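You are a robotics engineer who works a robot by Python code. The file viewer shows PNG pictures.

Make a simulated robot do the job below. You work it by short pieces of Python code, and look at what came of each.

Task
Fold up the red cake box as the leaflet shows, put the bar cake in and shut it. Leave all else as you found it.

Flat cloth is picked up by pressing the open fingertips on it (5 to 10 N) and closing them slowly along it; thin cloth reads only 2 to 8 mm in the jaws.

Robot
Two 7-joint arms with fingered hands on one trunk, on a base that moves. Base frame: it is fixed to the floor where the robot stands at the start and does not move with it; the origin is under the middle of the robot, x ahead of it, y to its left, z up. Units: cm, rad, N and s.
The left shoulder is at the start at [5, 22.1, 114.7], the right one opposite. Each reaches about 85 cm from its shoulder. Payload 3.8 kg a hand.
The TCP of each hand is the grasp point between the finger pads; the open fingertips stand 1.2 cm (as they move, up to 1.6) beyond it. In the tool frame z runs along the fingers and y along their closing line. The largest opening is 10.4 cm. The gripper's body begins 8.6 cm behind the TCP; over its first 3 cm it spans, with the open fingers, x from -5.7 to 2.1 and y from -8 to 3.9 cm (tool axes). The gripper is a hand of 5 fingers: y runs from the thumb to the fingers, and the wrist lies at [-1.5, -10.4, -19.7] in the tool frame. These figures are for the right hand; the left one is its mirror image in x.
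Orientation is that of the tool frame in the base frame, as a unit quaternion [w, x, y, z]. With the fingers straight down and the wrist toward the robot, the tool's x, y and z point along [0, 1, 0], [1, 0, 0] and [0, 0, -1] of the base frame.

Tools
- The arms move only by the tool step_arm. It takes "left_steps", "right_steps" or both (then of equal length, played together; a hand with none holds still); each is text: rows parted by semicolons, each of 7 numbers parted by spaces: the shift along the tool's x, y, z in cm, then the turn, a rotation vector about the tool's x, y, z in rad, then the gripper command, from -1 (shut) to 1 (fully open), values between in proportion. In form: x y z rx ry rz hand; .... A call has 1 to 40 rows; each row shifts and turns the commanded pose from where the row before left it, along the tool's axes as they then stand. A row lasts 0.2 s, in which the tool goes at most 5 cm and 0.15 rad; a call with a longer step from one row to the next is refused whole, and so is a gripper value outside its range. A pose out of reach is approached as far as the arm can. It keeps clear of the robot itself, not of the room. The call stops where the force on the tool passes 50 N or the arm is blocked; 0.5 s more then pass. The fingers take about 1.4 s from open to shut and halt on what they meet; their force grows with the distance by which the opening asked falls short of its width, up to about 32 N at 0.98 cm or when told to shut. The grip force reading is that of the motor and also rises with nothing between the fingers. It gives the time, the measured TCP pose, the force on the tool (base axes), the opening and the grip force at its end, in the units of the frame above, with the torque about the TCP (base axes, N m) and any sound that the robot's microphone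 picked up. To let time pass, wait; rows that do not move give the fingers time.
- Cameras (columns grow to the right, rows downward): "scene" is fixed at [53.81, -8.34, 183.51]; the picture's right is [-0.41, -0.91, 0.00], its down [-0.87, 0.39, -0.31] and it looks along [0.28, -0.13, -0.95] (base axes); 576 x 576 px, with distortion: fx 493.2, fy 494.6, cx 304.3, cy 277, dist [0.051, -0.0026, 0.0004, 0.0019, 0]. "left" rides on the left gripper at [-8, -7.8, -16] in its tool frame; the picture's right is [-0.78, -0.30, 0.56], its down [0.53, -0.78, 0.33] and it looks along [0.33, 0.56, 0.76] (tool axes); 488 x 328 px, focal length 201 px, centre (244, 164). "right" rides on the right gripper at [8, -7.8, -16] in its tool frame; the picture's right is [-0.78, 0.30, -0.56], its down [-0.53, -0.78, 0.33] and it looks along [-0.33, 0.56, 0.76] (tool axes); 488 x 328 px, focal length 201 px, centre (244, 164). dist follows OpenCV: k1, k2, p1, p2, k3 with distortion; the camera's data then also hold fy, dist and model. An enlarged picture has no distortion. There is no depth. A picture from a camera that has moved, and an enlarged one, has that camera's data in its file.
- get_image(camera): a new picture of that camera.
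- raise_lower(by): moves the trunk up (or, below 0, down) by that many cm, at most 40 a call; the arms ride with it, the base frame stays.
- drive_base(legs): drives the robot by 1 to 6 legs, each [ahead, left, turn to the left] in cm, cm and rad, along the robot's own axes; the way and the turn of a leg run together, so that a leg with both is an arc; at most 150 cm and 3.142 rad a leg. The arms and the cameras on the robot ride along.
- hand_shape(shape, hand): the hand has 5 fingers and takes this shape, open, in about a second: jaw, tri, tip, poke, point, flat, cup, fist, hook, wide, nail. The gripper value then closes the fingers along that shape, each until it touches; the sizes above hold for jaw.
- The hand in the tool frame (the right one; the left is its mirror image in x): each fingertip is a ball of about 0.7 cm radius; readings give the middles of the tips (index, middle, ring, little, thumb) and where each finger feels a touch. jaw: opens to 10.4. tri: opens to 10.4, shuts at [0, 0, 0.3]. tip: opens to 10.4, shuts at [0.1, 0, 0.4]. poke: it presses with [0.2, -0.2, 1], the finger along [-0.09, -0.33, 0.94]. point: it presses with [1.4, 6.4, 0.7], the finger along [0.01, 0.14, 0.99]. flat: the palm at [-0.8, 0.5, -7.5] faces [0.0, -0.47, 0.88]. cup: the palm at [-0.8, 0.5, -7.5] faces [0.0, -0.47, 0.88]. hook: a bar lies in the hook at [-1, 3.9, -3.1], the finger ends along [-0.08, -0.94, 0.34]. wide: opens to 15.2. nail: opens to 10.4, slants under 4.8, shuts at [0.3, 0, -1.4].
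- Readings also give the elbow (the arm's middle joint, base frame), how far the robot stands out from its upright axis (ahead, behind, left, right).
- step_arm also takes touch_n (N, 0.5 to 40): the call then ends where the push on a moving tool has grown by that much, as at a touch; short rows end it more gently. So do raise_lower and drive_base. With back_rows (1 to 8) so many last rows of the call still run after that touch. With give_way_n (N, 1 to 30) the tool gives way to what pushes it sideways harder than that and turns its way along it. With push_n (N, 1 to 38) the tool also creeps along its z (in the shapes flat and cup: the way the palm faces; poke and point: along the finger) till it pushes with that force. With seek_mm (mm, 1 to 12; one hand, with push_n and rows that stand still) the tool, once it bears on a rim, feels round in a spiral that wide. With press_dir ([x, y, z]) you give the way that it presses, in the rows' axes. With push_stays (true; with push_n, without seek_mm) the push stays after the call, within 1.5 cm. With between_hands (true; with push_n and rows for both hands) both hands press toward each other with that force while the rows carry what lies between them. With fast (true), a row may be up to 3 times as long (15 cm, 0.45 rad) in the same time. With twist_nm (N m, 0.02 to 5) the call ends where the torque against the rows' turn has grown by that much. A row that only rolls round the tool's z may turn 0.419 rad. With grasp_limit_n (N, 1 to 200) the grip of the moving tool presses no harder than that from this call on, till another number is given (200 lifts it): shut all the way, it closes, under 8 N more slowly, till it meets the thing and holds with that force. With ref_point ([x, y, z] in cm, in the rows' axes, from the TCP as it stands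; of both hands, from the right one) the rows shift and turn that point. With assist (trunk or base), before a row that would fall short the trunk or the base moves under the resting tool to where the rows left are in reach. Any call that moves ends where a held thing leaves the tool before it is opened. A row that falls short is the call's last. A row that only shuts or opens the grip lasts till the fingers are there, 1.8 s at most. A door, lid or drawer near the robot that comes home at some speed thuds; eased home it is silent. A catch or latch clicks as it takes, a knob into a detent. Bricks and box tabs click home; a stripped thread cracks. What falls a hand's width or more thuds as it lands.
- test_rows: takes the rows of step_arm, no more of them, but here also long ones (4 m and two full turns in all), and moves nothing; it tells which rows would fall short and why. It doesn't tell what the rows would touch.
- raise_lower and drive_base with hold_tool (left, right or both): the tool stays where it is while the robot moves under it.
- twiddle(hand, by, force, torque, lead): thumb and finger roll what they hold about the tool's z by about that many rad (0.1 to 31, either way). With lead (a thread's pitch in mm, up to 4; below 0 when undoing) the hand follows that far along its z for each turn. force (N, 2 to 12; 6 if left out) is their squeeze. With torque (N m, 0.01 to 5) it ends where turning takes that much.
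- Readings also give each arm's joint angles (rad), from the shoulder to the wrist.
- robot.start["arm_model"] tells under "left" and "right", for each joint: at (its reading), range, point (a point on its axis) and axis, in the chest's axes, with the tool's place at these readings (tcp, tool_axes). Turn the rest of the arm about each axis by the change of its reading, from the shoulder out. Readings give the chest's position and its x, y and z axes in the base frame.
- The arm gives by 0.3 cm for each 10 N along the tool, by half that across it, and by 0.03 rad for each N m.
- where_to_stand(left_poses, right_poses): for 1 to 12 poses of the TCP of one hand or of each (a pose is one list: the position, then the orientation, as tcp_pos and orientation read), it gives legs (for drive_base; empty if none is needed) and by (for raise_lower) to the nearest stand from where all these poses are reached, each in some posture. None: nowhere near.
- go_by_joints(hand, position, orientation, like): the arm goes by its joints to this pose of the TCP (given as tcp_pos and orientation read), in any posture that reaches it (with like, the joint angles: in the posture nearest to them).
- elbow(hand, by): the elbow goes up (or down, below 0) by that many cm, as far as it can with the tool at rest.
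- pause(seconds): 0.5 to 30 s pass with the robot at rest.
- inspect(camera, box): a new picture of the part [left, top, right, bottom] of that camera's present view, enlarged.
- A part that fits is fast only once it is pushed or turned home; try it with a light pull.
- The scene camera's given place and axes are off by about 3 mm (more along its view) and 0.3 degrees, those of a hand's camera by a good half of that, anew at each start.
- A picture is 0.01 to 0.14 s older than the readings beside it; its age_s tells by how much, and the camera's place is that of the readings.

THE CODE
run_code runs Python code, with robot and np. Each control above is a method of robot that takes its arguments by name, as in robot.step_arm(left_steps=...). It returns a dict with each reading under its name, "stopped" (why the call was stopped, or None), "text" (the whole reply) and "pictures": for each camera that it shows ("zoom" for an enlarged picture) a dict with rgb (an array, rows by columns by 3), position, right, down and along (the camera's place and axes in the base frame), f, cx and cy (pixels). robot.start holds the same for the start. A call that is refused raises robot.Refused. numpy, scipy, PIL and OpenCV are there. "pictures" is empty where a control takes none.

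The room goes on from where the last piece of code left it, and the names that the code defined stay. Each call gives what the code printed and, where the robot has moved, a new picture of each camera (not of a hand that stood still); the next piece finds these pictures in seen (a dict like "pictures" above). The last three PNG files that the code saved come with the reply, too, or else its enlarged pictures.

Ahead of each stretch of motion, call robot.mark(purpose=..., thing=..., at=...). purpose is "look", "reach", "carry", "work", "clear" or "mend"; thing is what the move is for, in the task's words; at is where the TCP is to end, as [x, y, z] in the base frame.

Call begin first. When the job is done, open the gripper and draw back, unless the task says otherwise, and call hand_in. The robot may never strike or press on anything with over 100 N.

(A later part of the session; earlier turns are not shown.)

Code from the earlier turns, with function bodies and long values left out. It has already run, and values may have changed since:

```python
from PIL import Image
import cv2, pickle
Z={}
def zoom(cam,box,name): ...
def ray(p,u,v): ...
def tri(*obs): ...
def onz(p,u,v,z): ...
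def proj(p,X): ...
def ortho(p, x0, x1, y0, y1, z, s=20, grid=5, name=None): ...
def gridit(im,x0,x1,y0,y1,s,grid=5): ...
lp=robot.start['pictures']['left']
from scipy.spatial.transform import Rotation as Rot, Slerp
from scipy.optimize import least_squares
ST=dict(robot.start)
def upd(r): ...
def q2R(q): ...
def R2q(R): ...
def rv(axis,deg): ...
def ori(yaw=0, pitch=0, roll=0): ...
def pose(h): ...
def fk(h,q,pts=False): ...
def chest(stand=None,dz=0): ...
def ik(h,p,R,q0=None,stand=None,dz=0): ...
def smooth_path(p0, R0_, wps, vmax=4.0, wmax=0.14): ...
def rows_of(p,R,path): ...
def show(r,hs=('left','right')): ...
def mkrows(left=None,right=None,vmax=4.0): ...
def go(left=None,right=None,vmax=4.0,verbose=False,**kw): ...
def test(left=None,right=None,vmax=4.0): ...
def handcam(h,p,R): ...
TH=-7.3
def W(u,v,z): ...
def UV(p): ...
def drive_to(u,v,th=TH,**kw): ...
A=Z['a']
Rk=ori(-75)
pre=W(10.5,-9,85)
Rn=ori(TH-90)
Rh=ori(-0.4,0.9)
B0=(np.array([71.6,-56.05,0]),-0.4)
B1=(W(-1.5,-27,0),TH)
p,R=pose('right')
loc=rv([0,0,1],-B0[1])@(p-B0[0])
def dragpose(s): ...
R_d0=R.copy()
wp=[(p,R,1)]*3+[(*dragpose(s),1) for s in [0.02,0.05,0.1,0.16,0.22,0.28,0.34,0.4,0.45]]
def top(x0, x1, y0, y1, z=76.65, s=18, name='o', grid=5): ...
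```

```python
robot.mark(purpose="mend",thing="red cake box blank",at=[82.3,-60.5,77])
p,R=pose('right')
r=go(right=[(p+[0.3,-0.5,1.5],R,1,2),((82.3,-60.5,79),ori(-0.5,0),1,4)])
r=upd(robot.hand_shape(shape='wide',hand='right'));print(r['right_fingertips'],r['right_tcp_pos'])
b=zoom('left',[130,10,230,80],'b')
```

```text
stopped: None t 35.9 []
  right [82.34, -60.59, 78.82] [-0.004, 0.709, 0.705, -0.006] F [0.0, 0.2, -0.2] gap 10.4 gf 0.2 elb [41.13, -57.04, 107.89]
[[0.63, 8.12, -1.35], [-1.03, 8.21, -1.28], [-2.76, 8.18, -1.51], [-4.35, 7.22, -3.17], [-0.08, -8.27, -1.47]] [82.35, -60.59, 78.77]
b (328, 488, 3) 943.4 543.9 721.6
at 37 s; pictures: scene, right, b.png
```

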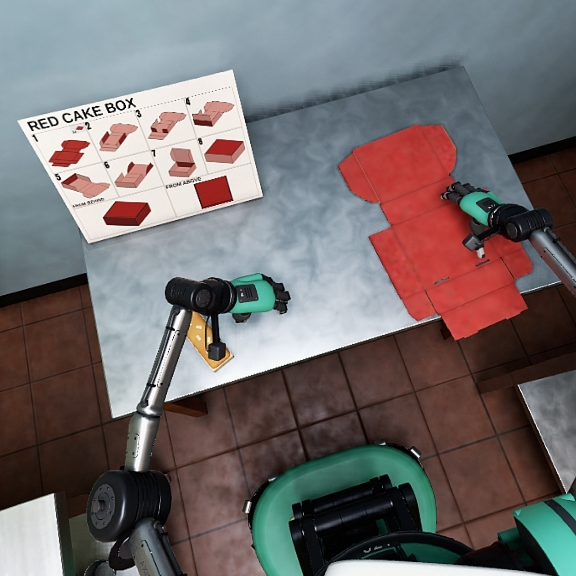

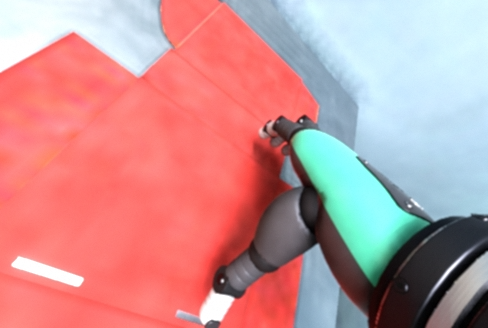

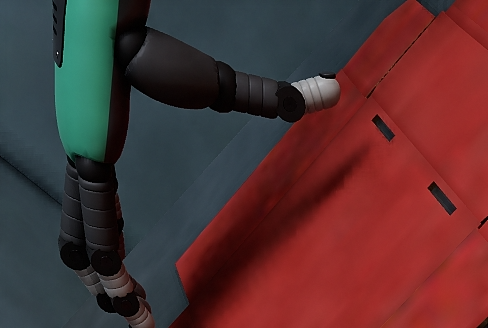

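```python
Rh=ori(-0.5,1.6)
r=go(right=[((82.3,-60.5,76.4),Rh,1,2),((82.3,-60.5,75.2),Rh,1,0.3)],touch_n=3)
print(r.get('right_touch'))
B0=(np.array([71.55,-55.85,0]),-0.5)
p,R=pose('right');R_d0=R.copy()
loc=rv([0,0,1],-B0[1])@(p-B0[0])
robot.mark(purpose="carry",thing="red cake box blank",at=dragpose(1)[0].round(1).tolist())
wp=[(p,R,1)]*3+[(*dragpose(s),1) for s in [0.02,0.05,0.09,0.13,0.16]]
r=go(right=wp,push_n=7,push_stays=True)
print(r.get('right_touch'),r['right_torque'],r['right_fingertips'])
```

```text
stopped: stopped in row 6 (right hand): the force on the tool changed by as much as was asked; the commanded pose now lies on the row's line, as far along as the tool got t 39.2 []
  right [82.28, -60.38, 75.61] [0.007, 0.709, 0.705, 0.012] F [0.1, 1.1, 1.7] gap 15.19 gf 0.0 elb [41.07, -56.77, 106.45]
[None, None, None, None, [0.13, -8.37, -0.84]]
stopped: None t 41.3 []
  right [80.6, -56.0, 75.53] [0.007, 0.717, 0.697, 0.009] F [0.4, -2.6, 6.9] gap 15.19 gf 0.0 elb [39.24, -57.98, 107.14]
[None, [-1.05, 8.73, -0.73], None, None, [0.14, -8.46, -1.08]] [0.0, 0.36, 0.15] [[0.6, 8.32, -1.52], [-1.12, 8.36, -1.29], [-2.71, 8.34, -1.59], [-4.61, 7.74, -3.73], [0.06, -8.54, -1.63]]
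at 41 s; pictures: scene, right
```

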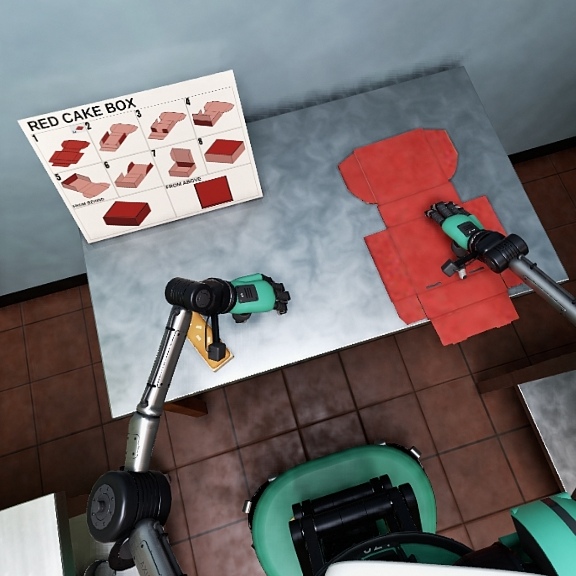

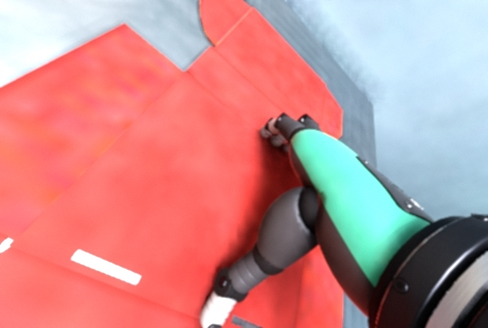

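```python
from scipy import ndimage as ndi
px=np.array([(451,126),(782,128),(782,140),(875,178),(874,303),(850,352),(818,392),(800,403),(781,407),(781,418),(787,419),(787,532),(895,533),(892,832),(890,833),(890,902),(872,938),(791,937),(786,947),(779,948),(773,1062),(448,1061),(444,945),(437,944),(435,934),(351,934),(334,900),(334,829),(332,828),(333,529),(442,528),(443,416),(449,415),(449,405),(430,400),(405,378),(380,343),(357,300),(358,174),(451,137)],float)
xy=np.stack([118-px[:,1]/18,-22-px[:,0]/18,0*px[:,0]],1)
OUT=(rv([0,0,1],0.4)@(xy-[71.6,-56.05,0]).T).T
def samp(P,closed=True,ds=0.5):
    o=[]
    for i in range(len(P) if closed else len(P)-1):
        a,b=P[i],P[(i+1)%len(P)];n=max(1,int(np.linalg.norm(b-a)/ds));o+=[a+(b-a)*k/n for k in range(n)]
    return np.array(o)
OS=samp(OUT)
def redmask(im):
    f=im.astype(float);return (f[...,0]>1.7*f[...,1]+5)&(f[...,0]>75)&(f[...,0]>1.7*f[...,2])&(f[...,1]<1.35*f[...,2]+8)
def fitblank(B,pts=None,p=None,z=76.65):
    pts=OS if pts is None else pts
    if p is None:
        sc=robot.get_image(camera='scene')['pictures']['scene']
        uv=proj(sc,(rv([0,0,1],B[1])@OS.T).T+B[0]+[0,0,z])
        p=robot.inspect(camera='scene',box=[int(max(0,uv[:,0].min()-20)),int(uv[:,1].min()-20),int(min(576,uv[:,0].max()+20)),int(uv[:,1].max()+20)])['pictures']['zoom']
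    m=redmask(p['rgb']);sd=ndi.distance_transform_edt(~m)-ndi.distance_transform_edt(m)
    def f(x):
        uv=proj(p,(rv([0,0,1],x[2])@pts.T).T+[x[0],x[1],z]);return ndi.map_coordinates(sd,[uv[:,1],uv[:,0]],order=1,mode='nearest')
    x=np.r_[B[0][:2],B[1]]
    for fs in(15,4,1.0): x=least_squares(f,x,loss='cauchy',f_scale=fs,diff_step=None,x_scale=[1,1,2]).x
    im=p['rgb'].copy()
    for u,v in proj(p,(rv([0,0,1],x[2])@pts.T).T+[x[0],x[1],z]): cv2.circle(im,(int(round(u)),int(round(v))),1,(0,255,0),-1)
    Image.fromarray(im).save('fit.png')
    print('blank',x.round(2),'uv',UV([x[0],x[1],0]).round(2),'rel yaw',round(x[2]-TH,2),'inl',np.mean(abs(f(x))<2).round(2))
    return (np.array([x[0],x[1],0]),x[2])
B=fitblank((np.array([70,-52.5,0]),-3))
```

```text
blank [ 70.92 -53.68  -3.92] uv [  6.85 -53.25   0.  ] rel yaw 3.38 inl 0.89
at 41 s; pictures: fit.png
```

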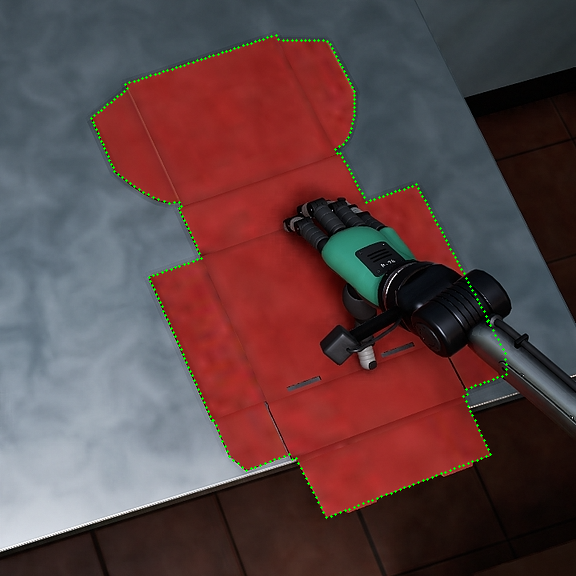

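```python
def tips(h):
    p,R=pose(h);return p+(R@np.array(ST[h+'_fingertips']).T).T
def look(cam,c,half,name='a',marks=None,dz=0.0,ret=False):
    full=robot.get_image(camera=cam)['pictures'][cam]
    c=np.array(c,float);u,v=proj(full,c)[0];d=(c-full['position'])@full['along'];h=half*full['f']/d
    H,Wd=full['rgb'].shape[:2];hw=h*Wd/H
    bx=[int(max(0,u-hw)),int(max(0,v-h)),int(min(Wd,u+hw)),int(min(H,v+h))]
    p=robot.inspect(camera=cam,box=bx)['pictures']['zoom'];Z[name]=p
    im=p['rgb'].copy()
    if marks is not None:
        for u,v in proj(p,np.array(marks,float)+[0,0,dz]): cv2.circle(im,(int(round(u)),int(round(v))),2,(0,255,0),-1)
    Image.fromarray(im).save(name+'.png');return p
def BW(B,pts,z=0): return (rv([0,0,1],B[1])@np.atleast_2d(np.array(pts,float)).T).T+B[0]+[0,0,z]
print(tips('right').round(2))
look('scene',(80,-56,77),13,'a',tips('right'),0.35)
p=robot.get_image(camera='right')['pictures']['right']
for z in(76.3,76.65): fitblank(B,p=p,z=z)
```

```text
[[ 88.9  -55.64  77.24]
 [ 88.89 -57.36  77.  ]
 [ 88.82 -58.95  77.3 ]
 [ 88.12 -60.84  79.42]
 [ 72.03 -55.7   76.97]]
blank [ 72.18 -53.77  -3.58] uv [  8.1  -53.17   0.  ] rel yaw 3.72 inl 0.32
blank [ 71.4  -54.01  -3.33] uv [  7.36 -53.51   0.  ] rel yaw 3.97 inl 0.43
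at 41 s; pictures: a.png, fit.png
```

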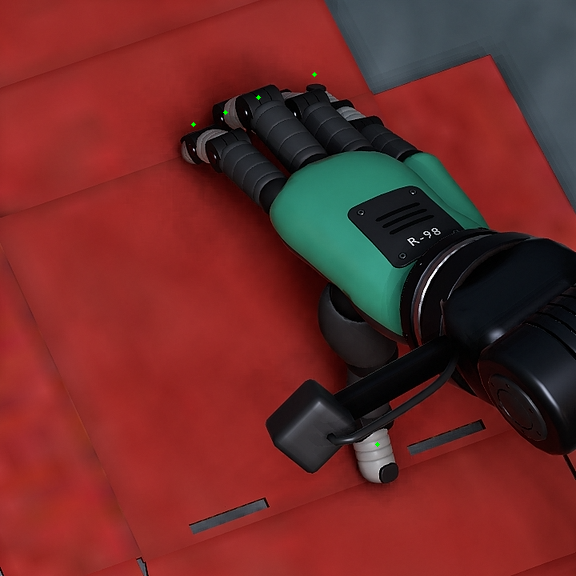

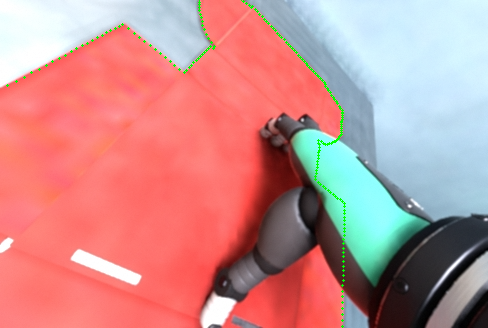

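```python
print(p['position'],handcam('right',*pose('right'))['position'])
print(p['along'],handcam('right',*pose('right'))['along'])
look('left',(80,-56,78),11,'a',tips('right'))
look('right',(78,-56,77),9,'b',tips('right'))
look('scene',pose('left')[0],11,'c',tips('left'))
```

```text
[ 72.68 -47.71  91.28] [ 72.66848048 -47.82253137  91.37487314]
[ 0.5629 -0.3487 -0.7494] [ 0.56753523 -0.34381493 -0.74819453]
at 41 s; pictures: a.png, b.png, c.png
```

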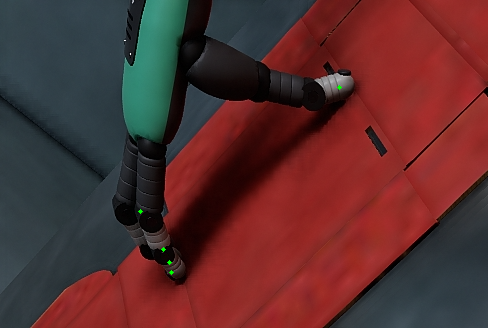

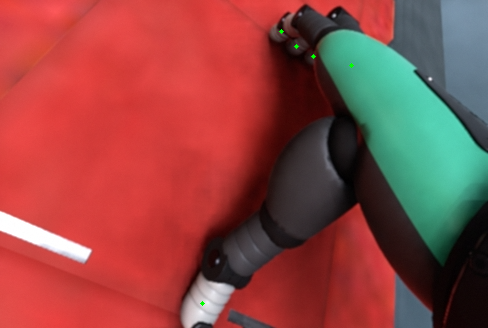

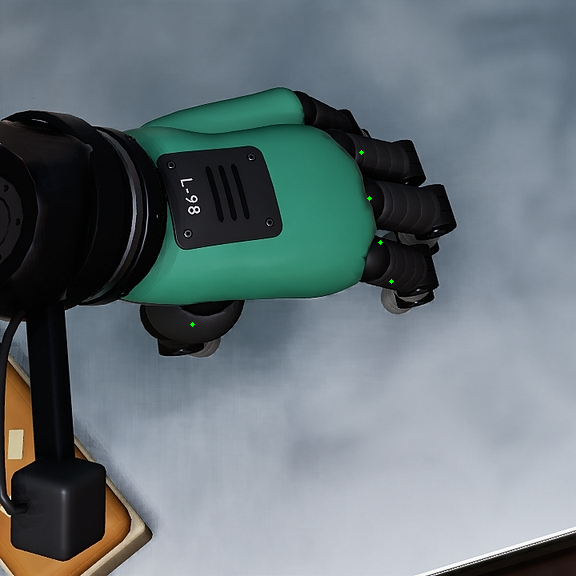

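```python
sl=BW(B,[[0.7,5.3,0]],76.5)[0]
s1=look('scene',sl+[0,-3,0],7,'S1')
l1=look('left',sl+[0.5,-3,0],6,'L1')
r1=look('right',sl+[0.5,0,0],5,'R1')
```

```text
at 41 s; pictures: S1.png, L1.png, R1.png
```

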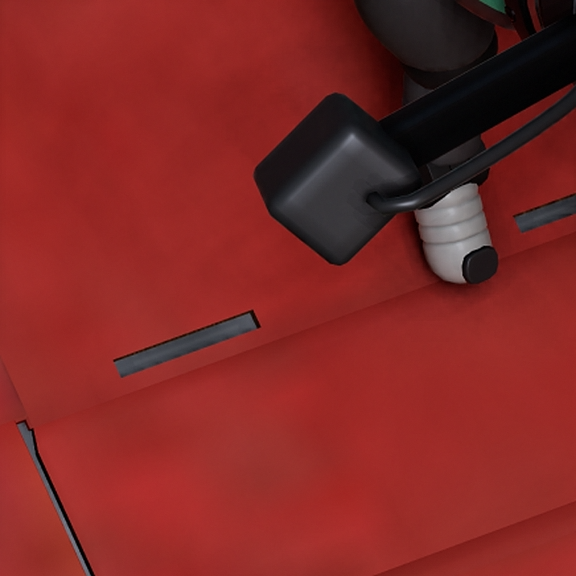

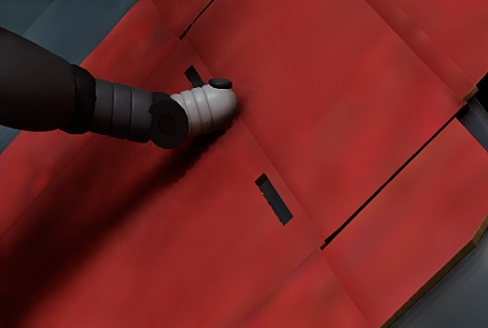

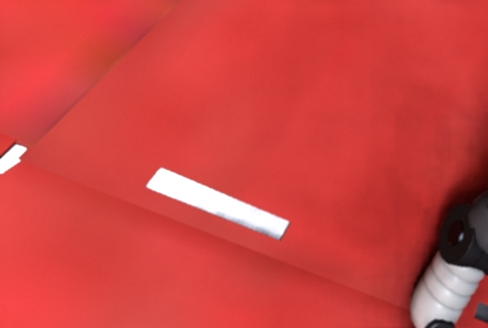

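```python
S,L,R_=Z['S0'],Z['L0'],Z['R0'];sc0=robot.start['pictures']['scene']
OBS=[([('s',S,250,59),('l',L,185,38),('r',R_,233,79)],76.3),
([('s',S,429,362),('l',L,400,146),('r',R_,182,185)],None),
([('s',S,452,250),('l',L,404,61),('r',R_,234,185)],76.3),
([('s',S,487,226),('l',L,440,27),('r',R_,254,200)],76.3),
([('s',S,117,192),('l',L,88,130)],None),([('s',S,177,355),('l',L,142,203),('l',A,278,101)],None),([('s',S,145,333),('l',L,115,200),('l',A,253,157)],None),([('s',S,124,279),('l',L,97,174),('l',A,174,199)],None),
([('s',sc0,263,197),('l',lp,262,40)],None),
([('s',s1,113,360),('l',l1,284,225),('r',r1,161,167)],76.3),([('s',s1,121,377),('l',l1,293,217),('r',r1,145,187)],76.3),
([('s',s1,253,310),('l',l1,254,181),('r',r1,290,221)],76.3),([('s',s1,261,327),('l',l1,263,173),('r',r1,281,240)],76.3)]
A=None
def corr(p,x):
    M=np.stack([p['right'],p['down'],p['along']],1);M2=M@Rot.from_rotvec(np.radians(x[:3])).as_matrix()
    return {**p,'right':M2[:,0],'down':M2[:,1],'along':M2[:,2],'position':np.array(p['position'])+M@x[3:]}
X0=np.array([tri(*[(p,u,v) for _,p,u,v in o])[0] for o,z in OBS]);X0[5:8,2]=80.3
thumb=tips('right')[4]
def res(x):
    c={'s':x[:6],'l':x[6:12],'r':x[12:18]};X=x[18:].reshape(-1,3);o=[]
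    for (ob,z),P in zip(OBS,X):
        for k,p,u,v in ob:
            d=(P-p['position'])@p['along'];sig=max(1.0,0.04*p['f']/d)
            o+=list((proj(corr(p,c[k]),P)[0]-[u,v])/sig)
        if z: o.append((P[2]-z)/0.12)
    o+=list((proj(corr(s1,c['s']),thumb)[0]-[457,243])/8)
    return np.r_[o,x[:3]/.3,x[3:6]/[.3,.3,.6],x[6:9]/.2,x[9:12]/.18,x[12:15]/.2,x[15:18]/.18]
s=least_squares(res,np.r_[np.zeros(18),X0.ravel()],loss='soft_l1')
CAL={'scene':s.x[:6],'left':s.x[6:12],'right':s.x[12:18]}
print({k:v.round(2) for k,v in CAL.items()},np.abs(s.fun).max().round(1),np.std(s.fun).round(2));print(s.x[18:].reshape(-1,3).round(2));print(X0)
```

```text
{'scene': array([ 0.18,  0.  , -0.13, -0.02, -0.09, -0.04]), 'left': array([ 0.03,  0.  , -0.11,  0.1 , -0.05, -0.01]), 'right': array([-0.01,  0.02, -0.04,  0.02,  0.14,  0.09])} 0.8 0.35
[[ 89.15 -40.86  76.26]
 [ 66.53 -41.92  76.32]
 [ 72.32 -46.66  76.3 ]
 [ 72.86 -49.43  76.32]
 [ 83.36 -28.37  79.94]
 [ 72.68 -27.31  79.86]
 [ 74.64 -26.1   79.82]
 [ 78.13 -26.4   80.03]
 [108.9  -22.05  76.09]
 [ 72.77 -46.99  76.33]
 [ 72.3  -46.94  76.32]
 [ 72.53 -50.66  76.34]
 [ 72.07 -50.66  76.29]]
[[ 88.59 -40.59  76.6 ]
 [ 66.13 -41.59  76.74]
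 [ 71.85 -46.28  76.73]
 [ 72.4  -49.05  76.71]
 [ 82.78 -28.1   80.39]
 [ 72.49 -27.14  80.3 ]
 [ 74.42 -25.92  80.3 ]
 [ 77.82 -26.18  80.3 ]
 [108.22 -21.89  76.43]
 [ 72.67 -46.83  76.29]
 [ 72.21 -46.8   76.26]
 [ 72.43 -50.52  76.28]
 [ 71.97 -50.53  76.22]]
at 41 s; pictures: none, as the robot has not moved
```

```python
ZC=76.3;ZT=76.15
def cam(c): return corr(robot.get_image(camera=c)['pictures'][c],CAL[c])
def insp(c,box): return corr(robot.inspect(camera=c,box=[int(b) for b in box])['pictures']['zoom'],CAL[c])
def draw(p,marks=None,lines=None,name='a',gamma=1.0,scale=1):
    im=(255*(p['rgb']/255.)**gamma).astype(np.uint8)
    if scale!=1: im=cv2.resize(im,None,fx=scale,fy=scale,interpolation=cv2.INTER_CUBIC)
    if marks is not None:
        for u,v in (proj(p,np.array(marks,float))+.5)*scale-.5: cv2.circle(im,(int(round(u)),int(round(v))),2,(0,255,0),-1)
    if lines is not None:
        for P in lines:
            for u,v in (proj(p,samp(np.array(P,float),True,0.4))+.5)*scale-.5:
                if abs(u)<5000 and abs(v)<5000: cv2.circle(im,(int(round(u)),int(round(v))),1,(0,255,255),-1)
    Image.fromarray(im).save(name+'.png')
def look(c_,c,half,name='a',marks=None,lines=None,gamma=1.0,scale=1):
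    full=cam(c_)
    c=np.array(c,float);u,v=proj(full,c)[0];d=(c-full['position'])@full['along'];h=half*full['f']/d
    H,Wd=full['rgb'].shape[:2];hw=h*Wd/H
    p=insp(c_,[max(0,u-hw),max(0,v-h),min(Wd,u+hw),min(H,v+h)]);Z[name]=p
    draw(p,marks,lines,name,gamma,scale);return p
def fitblank(B,pts=None,p=None,z=ZC):
    pts=OS if pts is None else pts
    if p is None:
        uv=proj(cam('scene'),BW(B,pts,z))
        p=insp('scene',[max(0,uv[:,0].min()-20),uv[:,1].min()-20,min(576,uv[:,0].max()+20),uv[:,1].max()+20])
    m=redmask(p['rgb']);sd=ndi.distance_transform_edt(~m)-ndi.distance_transform_edt(m)
    def f(x):
        uv=proj(p,(rv([0,0,1],x[2])@pts.T).T+[x[0],x[1],z]);return ndi.map_coordinates(sd,[uv[:,1],uv[:,0]],order=1,mode='nearest')
    x=np.r_[B[0][:2],B[1]]
    for fs in(12,4,1.0): x=least_squares(f,x,loss='cauchy',f_scale=fs,x_scale=[1,1,2]).x
    im=p['rgb'].copy()
    for u,v in proj(p,(rv([0,0,1],x[2])@pts.T).T+[x[0],x[1],z]): cv2.circle(im,(int(round(u)),int(round(v))),1,(0,255,0),-1)
    Image.fromarray(im).save('fit.png')
    print('blank',x.round(2),'uv',UV([x[0],x[1],0]).round(2),'rel yaw',round(x[2]-TH,2),'inl',np.mean(abs(f(x))<2).round(2))
    return (np.array([x[0],x[1],0]),x[2])
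B=fitblank(B)
print(OUT.round(2)[:,:2].tolist())
sc=cam('scene');print(UV(onz(sc,112,417,ZT)),UV(onz(sc,568,279,ZT)),UV(onz(sc,263,197,ZT)))
idx=np.array([0.63,8.12,-1.35]);thb=np.array([-0.08,-8.27,-1.47]);mid=np.array([-1.03,8.21,-1.28])
def pushpose(B,off=0.0,z=None):
    R=ori(B[1]+18.8,0.8,-8)
    tgt=BW(B,[[17.5+off,-10.05-off,0]],ZT+0.8)[0]
    p=tgt-R@idx
    if z is not None: p[2]=z
    return p,R
p,R=pushpose(B,0.8)
def toB(B,P): return (rv([0,0,1],-B[1])@(np.atleast_2d(P)-B[0]).T).T
print(p,toB(B,[p+R@t for t in(idx,mid,thb)]).round(2));print(ik('right',p,R))
```

```text
blank [ 71.57 -54.04  -3.91] uv [  7.53 -53.52   0.  ] rel yaw 3.39 inl 0.66
[[39.34, 9.27], [39.35, -9.12], [38.69, -9.12], [36.61, -14.31], [29.67, -14.3], [26.94, -12.98], [24.7, -11.22], [24.08, -10.23], [23.85, -9.17], [23.24, -9.18], [23.19, -9.51], [16.91, -9.55], [16.9, -15.55], [0.29, -15.5], [0.23, -15.39], [-3.6, -15.42], [-5.61, -14.43], [-5.59, -9.93], [-6.14, -9.66], [-6.2, -9.27], [-12.54, -8.98], [-12.61, 9.07], [-6.17, 9.34], [-6.11, 9.73], [-5.56, 9.84], [-5.59, 14.51], [-3.71, 15.47], [0.24, 15.5], [0.29, 15.61], [16.9, 15.67], [17.0, 9.61], [23.22, 9.6], [23.28, 9.27], [23.84, 9.27], [24.11, 10.33], [25.32, 11.73], [27.25, 13.13], [29.63, 14.42], [36.63, 14.42], [38.73, 9.27]]
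[ 0.38695584 26.36410507 76.15      ] [  0.55207184 -77.5217544   76.15      ] [ 40.45239209 -17.02529742  76.15      ]
[ 81.4700725  -68.99679693  75.58867791] [[ 18.3  -10.85  76.95]
 [ 18.92 -12.39  77.11]
 [  3.02 -16.81  76.94]]
(array([ 1.06878657,  0.69348373, -0.54962695,  0.4836548 ,  1.34393829,
       -0.8704169 , -1.05254919]), 0.01, array([ 44., -53., 103.]), 0.45)
at 41 s; pictures: fit.png
```

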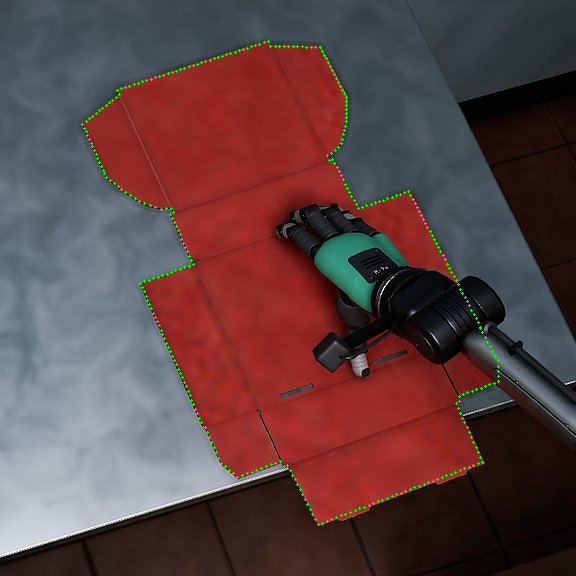

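```python
pp,Rp=pushpose(B,0.8)
robot.mark(purpose="reach",thing="red cake box blank",at=pp.round(1).tolist())
p,R=pose('right')
wp=[(p+[0,-0.3,1.5],R,1,1.5),(pp+[0,1,1.8],Rp,1,3),(pp+[0,0,0.9],Rp,1,1.5)]
t=test(right=wp+[(pp+[0,0,-0.6],Rp,1)])
if 'short' not in t['text']:
    r=go(right=wp)
    r=go(right=[(pp+[0,0,-0.7],Rp,1,0.3)],touch_n=2.5);print(r.get('right_touch'),r['right_torque'],r['right_fingertips'])
    print(toB(B,tips('right')).round(2))
    look('right',BW(B,[[11,-12,0]],ZC)[0],9,'a',scale=2)
```

```text
every row is in reach
right fingertips at the last pose, as now bent (base frame): [[89.1, -66.1, 76.2], [89.5, -67.7, 76.3], [89.9, -69.3, 76.9], [89.7, -70.9, 79.1], [73.0, -70.8, 76.0]]
stopped: None t 43.2 []
  right [81.23, -68.93, 76.18] [0.062, 0.61, 0.789, -0.035] F [0.4, 0.0, 0.8] gap 15.19 gf 0.0 elb [42.96, -55.06, 105.21]
stopped: stopped in row 5 (right hand): the force on the tool changed by as much as was asked; the commanded pose now lies on the row's line, as far along as the tool got t 44.8 []
  right [81.5, -69.03, 75.26] [0.06, 0.609, 0.79, -0.038] F [-0.8, -0.5, 0.7] gap 15.19 gf 0.0 elb [43.89, -53.94, 105.19]
[None, None, None, None, [0.08, -8.37, -0.93]] [0.01, 0.03, 0.02] [[0.6, 8.32, -1.52], [-1.12, 8.32, -1.29], [-2.71, 8.34, -1.59], [-4.61, 7.74, -3.73], [0.02, -8.41, -1.57]]
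[[ 18.53 -10.85  76.79]
 [ 19.09 -12.49  76.8 ]
 [ 19.59 -13.94  77.33]
 [ 19.5  -15.63  79.7 ]
 [  2.87 -16.75  76.7 ]]
at 45 s; pictures: scene, right, a.png
```

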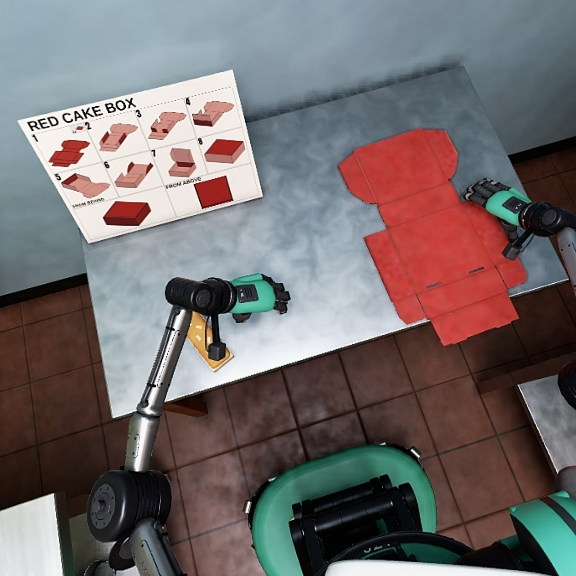

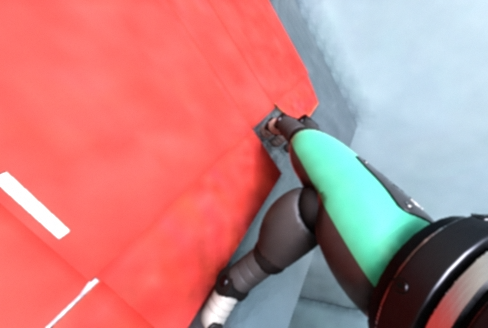

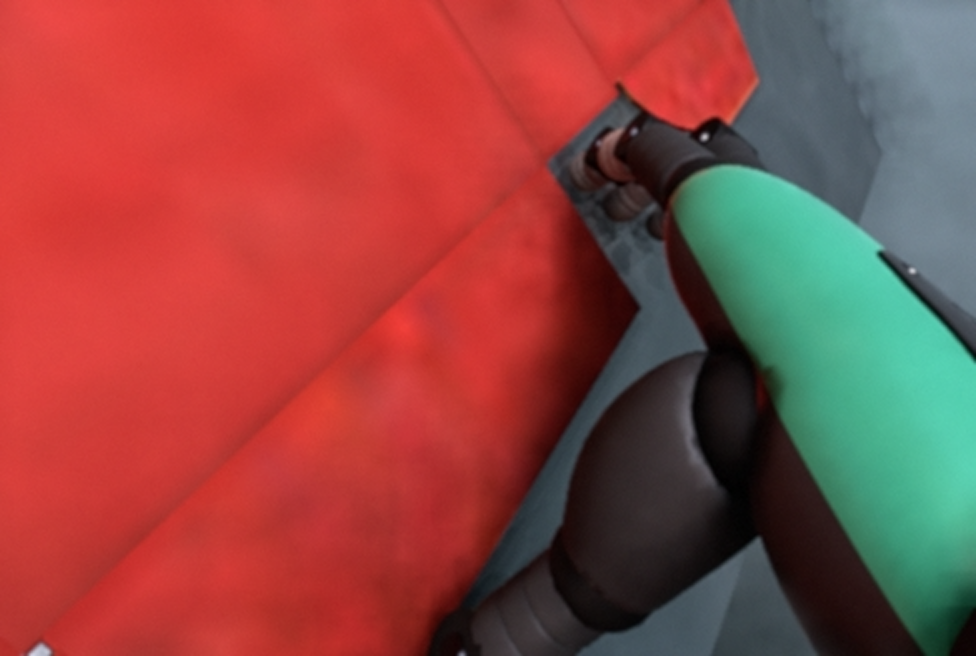

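```python
B0=B;B1=(W(2.0,-32.5,0),TH)
p,R=pose('right');R_d0=R.copy()
pc=p+rv([0,0,1],B[1])@np.array([-1.05,0.8,0])
loc=rv([0,0,1],-B0[1])@(pc-B0[0])
def dragpose(s):
    o=B0[0]+(B1[0]-B0[0])*s;yw=B0[1]+(B1[1]-B0[1])*s
    return o+rv([0,0,1],yw)@loc, rv([0,0,1],yw-B0[1])@R_d0
robot.mark(purpose="carry",thing="red cake box blank",at=dragpose(1)[0].round(1).tolist())
wp=[(p,R,1),(pc,R,1,0.7)]+[(*dragpose(s),1) for s in [0.03,0.07,0.12,0.18,0.24,0.3,0.33]]
r=go(right=wp,push_n=3,press_dir=(R.T@[0,0,-1]).tolist())
print(r.get('right_touch'),r['right_torque'])
B=fitblank((B0[0]+(B1[0]-B0[0])*.33,-5));print(toB(B,tips('right')).round(2))
```

```text
stopped: None t 47.2 []
  right [79.18, -61.26, 75.2] [0.059, 0.617, 0.784, -0.04] F [0.2, -2.2, 3.4] gap 15.19 gf 0.1 elb [38.09, -58.19, 106.52]
[[0.85, 8.24, -0.95], None, None, None, [0.26, -8.45, -0.85]] [0.0, 0.14, 0.0]
blank [ 70.42 -46.2   -7.06] uv [  5.39 -45.89   0.  ] rel yaw 0.24 inl 0.66
[[ 17.93 -10.26  76.6 ]
 [ 18.64 -11.8   76.72]
 [ 19.2  -13.23  77.24]
 [ 19.17 -14.92  79.62]
 [  2.53 -16.55  76.59]]
at 47 s; pictures: scene, right, fit.png
```

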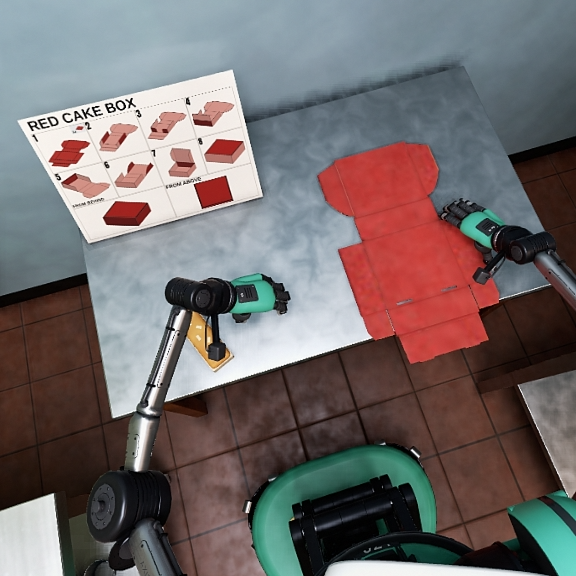

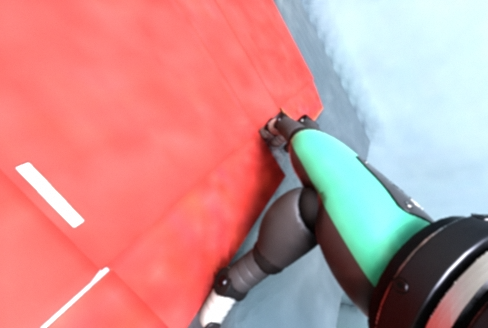

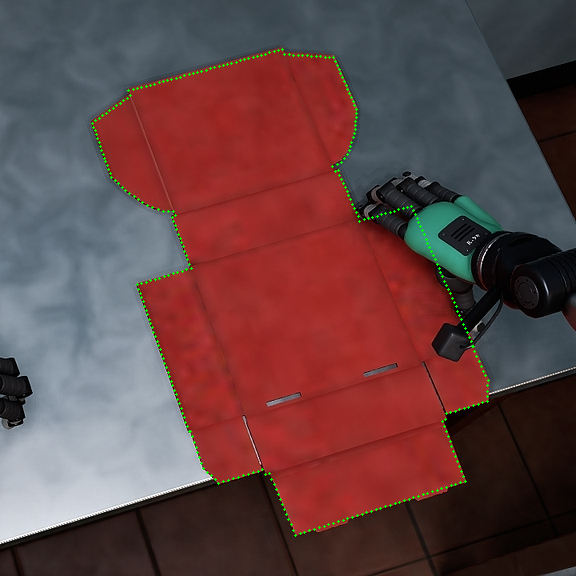

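```python
p,R=pose('right')
d=W(3.6,-33.8,0)-B[0]
ip=tips('right')[0]
def dp(s):
    Qs=rv([0,0,1],-1.5*min(1,3*s));return ip+Qs@(p-ip)+d*s,Qs@R
robot.mark(purpose="carry",thing="red cake box blank",at=dp(1)[0].round(1).tolist())
wp=[(*dp(s),1) for s in [0.05,0.13,0.23,0.35,0.47,0.59,0.71,0.82,0.91,0.97,1]]
r=go(right=wp,push_n=3,press_dir=(R.T@[0,0,-1]).tolist())
print(r.get('right_touch'),r['right_torque'])
B=fitblank((B[0]+d,-7.5));print(toB(B,tips('right')).round(2))
```

```text
stopped: None t 49.9 []
  right [78.81, -48.91, 75.18] [0.059, 0.626, 0.776, -0.039] F [-0.1, -2.1, 2.3] gap 15.15 gf 0.0 elb [37.85, -57.99, 105.71]
[[0.83, 8.38, -0.99], None, None, None, [0.22, -8.35, -0.94]] [0.0, 0.05, -0.03]
blank [ 70.38 -33.73  -8.15] uv [  3.77 -33.52   0.  ] rel yaw -0.85 inl 0.63
[[ 18.01 -10.22  76.56]
 [ 18.59 -11.8   76.73]
 [ 19.14 -13.24  77.25]
 [ 19.1  -14.94  79.62]
 [  2.5  -16.5   76.63]]
at 50 s; pictures: scene, right, fit.png
```

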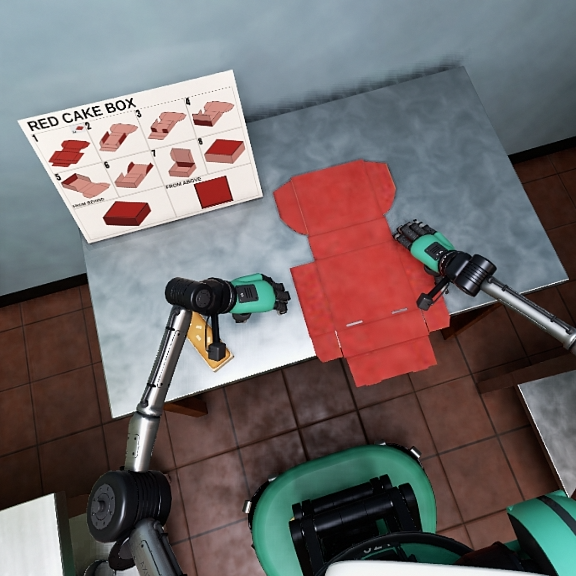

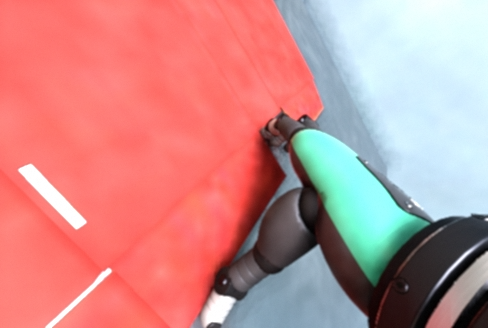

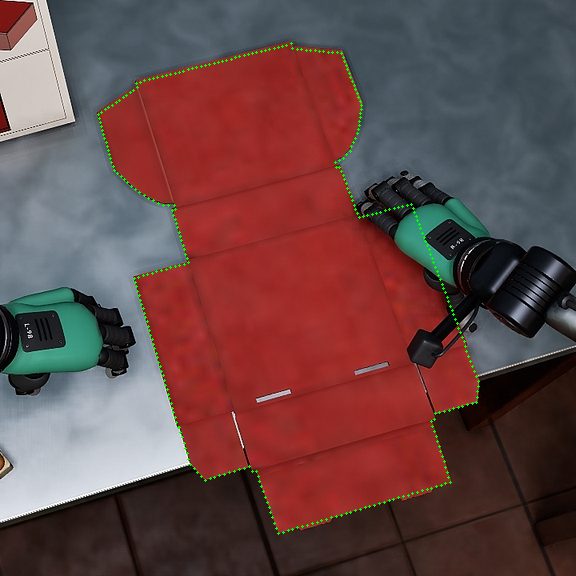

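```python
hp=BW(B,[[5.5,-5,0]],80)[0]
robot.mark(purpose="reach",thing="floor panel of the box",at=[hp[0],hp[1],76.0])
p,R=pose('right')
r=go(right=[(p+[0.3,-0.3,1.6],R,1,1.6),(p+[-1,2,3.6],ori(B[1]+12,0,-4),1,3),(hp,ori(B[1]+5),1,3)])
r=upd(robot.hand_shape(shape='nail',hand='right'));print(r['right_fingertips'],r['right_finger_gap'])
robot.mark(purpose="reach",thing="left side wall",at=BW(B,[[9,13.5,0]],76)[0].round(1).tolist())
r=upd(robot.hand_shape(shape='nail',hand='left'));print(r['left_fingertips'],r['left_finger_gap'])
lp_=BW(B,[[10,14,0]],79.5)[0]
r=go(left=[(lp_,ori(B[1]-75),-0.15,1.2)],right=[(hp+[0,0,-2],ori(B[1]+5),-0.15,0.35)],verbose=True)
```

```text
stopped: None t 51.8 []
  right [75.33, -39.3, 80.03] [0.002, 0.728, 0.686, 0.004] F [0.3, -0.3, 0.8] gap 15.15 gf 0.1 elb [37.44, -58.05, 105.4]
[[-0.05, 5.86, 0.19], [-0.9, -0.27, -4.39], [-2.63, -0.71, -5.07], [-3.68, -0.78, -5.36], [0.19, -6.0, 0.03]] 10.4
[[0.03, 5.74, 0.28], [0.92, -0.38, -4.54], [2.48, -0.73, -5.37], [3.56, -0.85, -5.71], [-0.03, -5.89, 0.18]] 9.81
time_s: 56.4
left_tcp_pos: [82.29, -21.52, 79.67]
left_orientation: [0.002, 0.998, 0.06, 0.0]
left_ft_force: [0.4, -0.8, 0.2]
left_torque: [0.02, 0.0, 0.04]
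left_finger_gap: 4.41
left_gripper_force: 0.0
left_shape: nail
left_fingertips: [[-0.15, 2.9, -1.37], [0.84, -0.42, -4.69], [2.51, -0.68, -5.48], [3.76, -0.8, -6.26], [-0.11, -3.03, -1.62]]
left_joint angles: [1.11, 0.176, -0.963, 1.031, 1.257, -1.121, -0.761]
left_elbow: [57.71, 10.69, 99.9]
right_tcp_pos: [74.96, -39.44, 78.07]
right_orientation: [-0.001, 0.727, 0.686, -0.002]
right_ft_force: [-0.5, 0.6, -0.7]
right_torque: [-0.01, -0.02, 0.02]
right_finger_gap: 4.44
right_gripper_force: 0.0
right_shape: nail
right_fingertips: [[0.07, 2.93, -1.4], [-0.91, -0.31, -4.73], [-2.4, -0.7, -5.47], [-3.58, -0.77, -6.21], [0.11, -3.03, -1.49]]
right_joint angles: [1.042, 1.035, -1.269, 1.847, 0.665, -0.946, 0.929]
right_elbow: [37.45, -57.94, 104.89]
left joints allow a turn about the tool's z of: [0.524, -2.443]
right joints allow a turn about the tool's z of: [2.443, -3.142]
trunk travel left (down, up): [-22.7, 22.9]
robot x, y, heading: [24.27, -10.13, -0.13]
stands out: [65.3, 37.8, 36.5, 53.1]
chest position: [25.57, -10.2, 115.56]
chest axes: [[0.9818, -0.1296, -0.1389], [0.1309, 0.9914, 0.0002], [0.1377, -0.0183, 0.9903]]
at 56 s; pictures: scene, right, left
```

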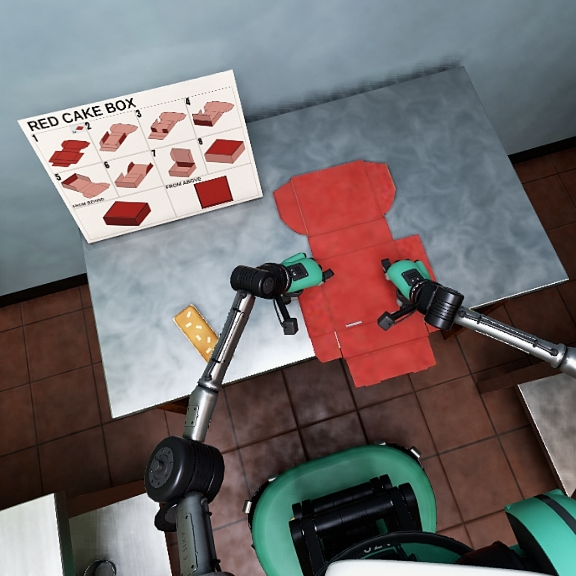

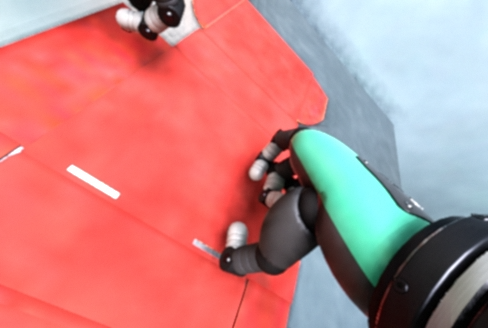

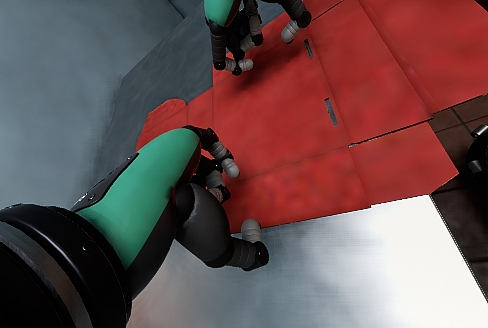

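```python
tp=tips('right')
look('left',(tp[0]+tp[4])/2+[0,0,1.5],5,'a',tp,gamma=0.6,scale=2)
tl=tips('left')
look('left',(tl[0]+tl[4])/2,5,'b',tl,gamma=0.6,scale=2)
look('scene',(tl[0]+tp[4])/2+[3,3,5],17,'c',None,gamma=0.7,scale=1.5)
```

```text
at 56 s; pictures: a.png, b.png, c.png
```

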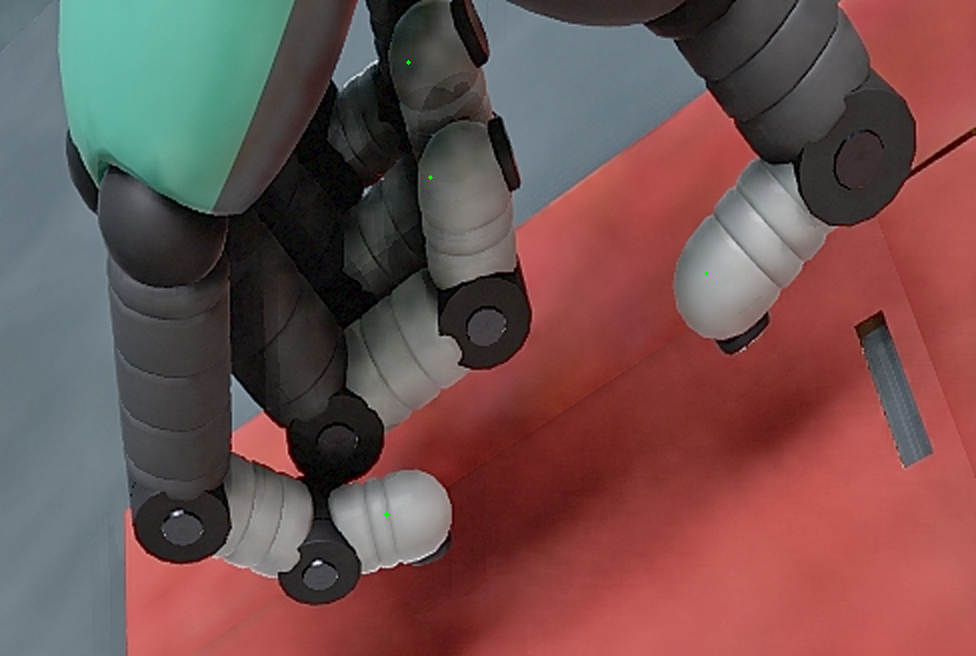

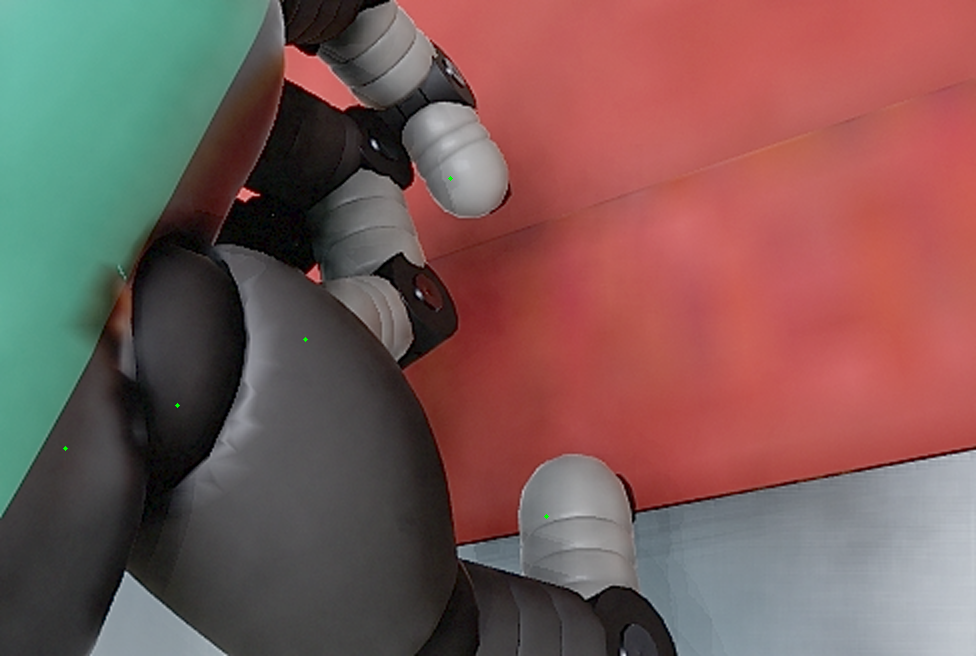

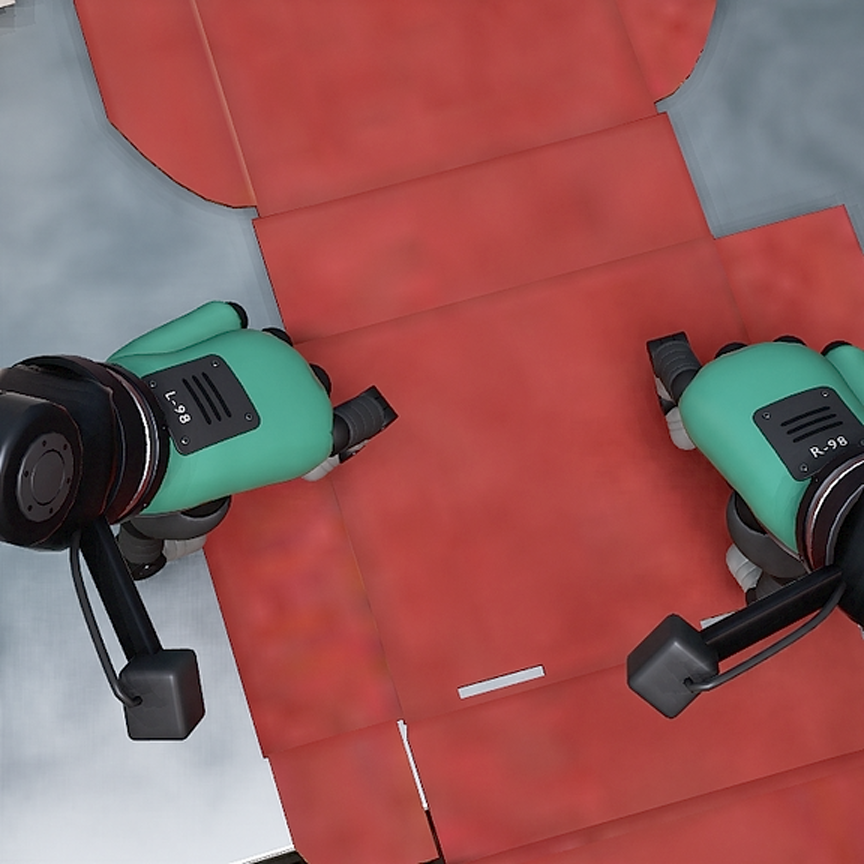

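```python
def ontool(p,u,v,h,X):
    o,d=ray(p,u,v);pp,R=pose(h);o=R.T@(o-pp);d=R.T@d;return (o+d*(X-o[0])/d[0]).round(2)
a=Z['a']
for nm,(u,v),X in [('thumb ball',(728,288),0.1),('thumb IP',(860,158),0.9),('nail tip',(725,350),0.3),('nail base',(765,320),0.3),('idx ball',(405,515),0.07),('idx DIP',(320,574),0.7),('idx PIP',(182,528),0.7),('idx nail',(448,540),0.3),('mid PIP',(338,440),-0.3),('mid DIP',(487,325),-0.3),('mid tip',(463,165),-0.9),('idx MCP',(165,225),0.4)]:
    print(nm,ontool(a,u/2,v/2,'right',X))
tp=tips('right')
look('left',tp[4]+[0,0,-0.2],1.6,'c',None,gamma=0.6,scale=2)
print(pose('right')[1].T@(tp[4]-a['position']))
```

```text
thumb ball [ 0.1  -3.21 -1.05]
thumb IP [ 0.9  -5.43 -2.01]
nail tip [ 0.3  -2.79 -0.33]
nail base [ 0.3  -3.48 -0.36]
idx ball [ 0.07  2.7  -1.16]
idx DIP [ 0.7   4.25 -1.63]
idx PIP [ 0.7   5.46 -3.77]
idx nail [ 0.3   2.33 -0.45]
mid PIP [-0.3   2.91 -2.73]
mid DIP [-0.3   0.05 -2.73]
mid tip [-0.9  -0.77 -4.56]
idx MCP [ 0.4   2.79 -7.2 ]
[-24.618899     0.30447495  15.9706436 ]
at 56 s; pictures: c.png
```

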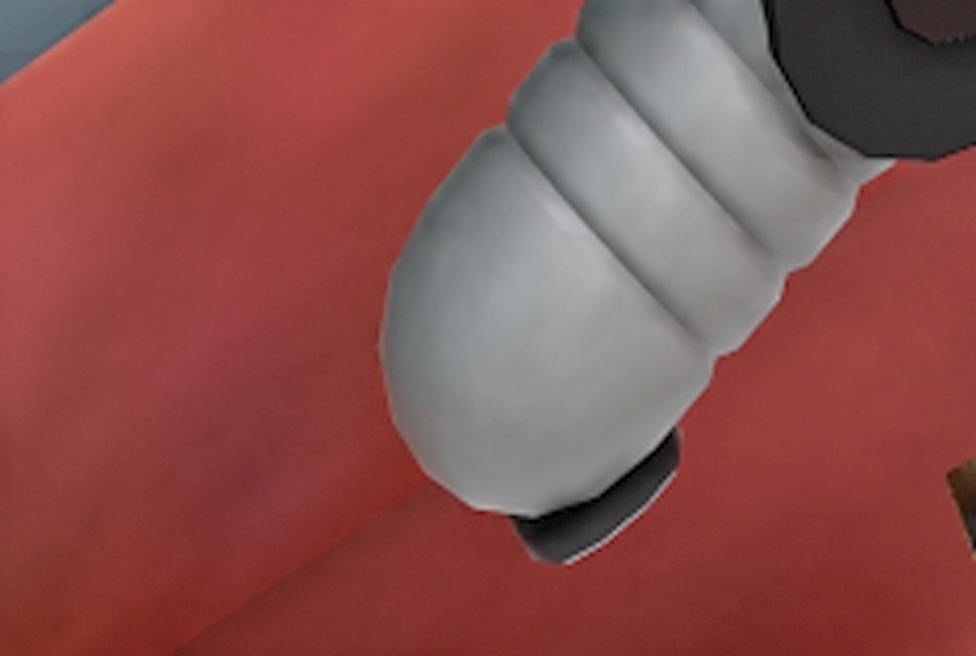

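```python
robot.mark(purpose="reach",thing="floor panel of the box",at=[hp[0],hp[1],75.7])
p,R=pose('right');Rh=ori(B[1]+5,0.8)
r=go(right=[((p[0],p[1],76.3),Rh,-0.15,1.0),((p[0],p[1],75.0),Rh,-0.15,0.3)],touch_n=3);print(r.get('right_touch'))
r=upd(robot.step_arm(right_steps='; '.join(['0 0 0 0 0 0 -0.15']*4),push_n=10,push_stays=True));show(r,['right']);print(r.get('right_touch'),r['right_fingertips'])
NL=np.array([-0.1,-2.6,-0.7])
Rs=ori(B[1]-80,6)
tgt=BW(B,[[9.5,15.65+1.0,0]],ZT)[0]
ps=tgt-Rs@NL
robot.mark(purpose="reach",thing="left side wall",at=ps.round(1).tolist())
r=go(left=[(ps+[0,0,1.0],Rs,-0.15,1.5)])
r=go(left=[(ps+[0,0,-0.6],Rs,-0.15,0.3)],touch_n=2.5);print(r.get('left_touch'),r['left_fingertips'],r['right_ft_force'])
print(toB(B,tips('left')).round(2))
look('left',tips('left')[4],3,'a',None,gamma=0.7,scale=2)
```

```text
stopped: stopped in row 7 (right hand): the force on the tool changed by as much as was asked; the commanded pose now lies on the row's line, as far along as the tool got t 58.5 []
  right [74.91, -39.45, 75.69] [0.004, 0.726, 0.688, 0.005] F [1.3, 0.8, 2.7] gap 4.4 gf 0.2 elb [37.72, -57.59, 104.35]
[None, None, None, None, [-0.24, -2.38, -0.65]]
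stopped: None t 59.7 []
  right [74.91, -39.41, 75.64] [0.004, 0.726, 0.688, 0.005] F [0.1, -0.2, 10.3] gap 4.39 gf 0.0 elb [37.9, -57.4, 104.16]
[None, None, None, None, [-0.22, -2.37, -0.65]] [[0.07, 2.93, -1.4], [-0.91, -0.31, -4.73], [-2.4, -0.7, -5.47], [-3.58, -0.77, -6.21], [0.11, -3.03, -1.49]]
stopped: None t 60.7 []
  left [82.33, -21.25, 76.72] [0.053, 0.998, 0.016, 0.0] F [0.4, -0.1, 0.7] gap 4.41 gf 0.1 elb [56.74, 10.37, 98.72]
stopped: stopped in row 6 (left hand): the force on the tool changed by as much as was asked; the commanded pose now lies on the row's line, as far along as the tool got t 62.5 []
  left [82.3, -21.47, 75.67] [0.052, 0.999, 0.016, 0.0] F [0.2, 0.3, 0.2] gap 4.41 gf 0.1 elb [56.77, 9.55, 98.33]
None [[-0.15, 2.9, -1.37], [0.84, -0.42, -4.69], [2.51, -0.68, -5.48], [3.76, -0.8, -6.26], [-0.11, -3.03, -1.62]] [0.4, -1.0, 9.8]
[[10.39 11.1  77.33]
 [10.74 14.87 80.29]
 [12.32 15.49 81.05]
 [13.52 15.9  81.81]
 [ 9.4  16.94 76.97]]
at 63 s; pictures: scene, right, left, a.png
```

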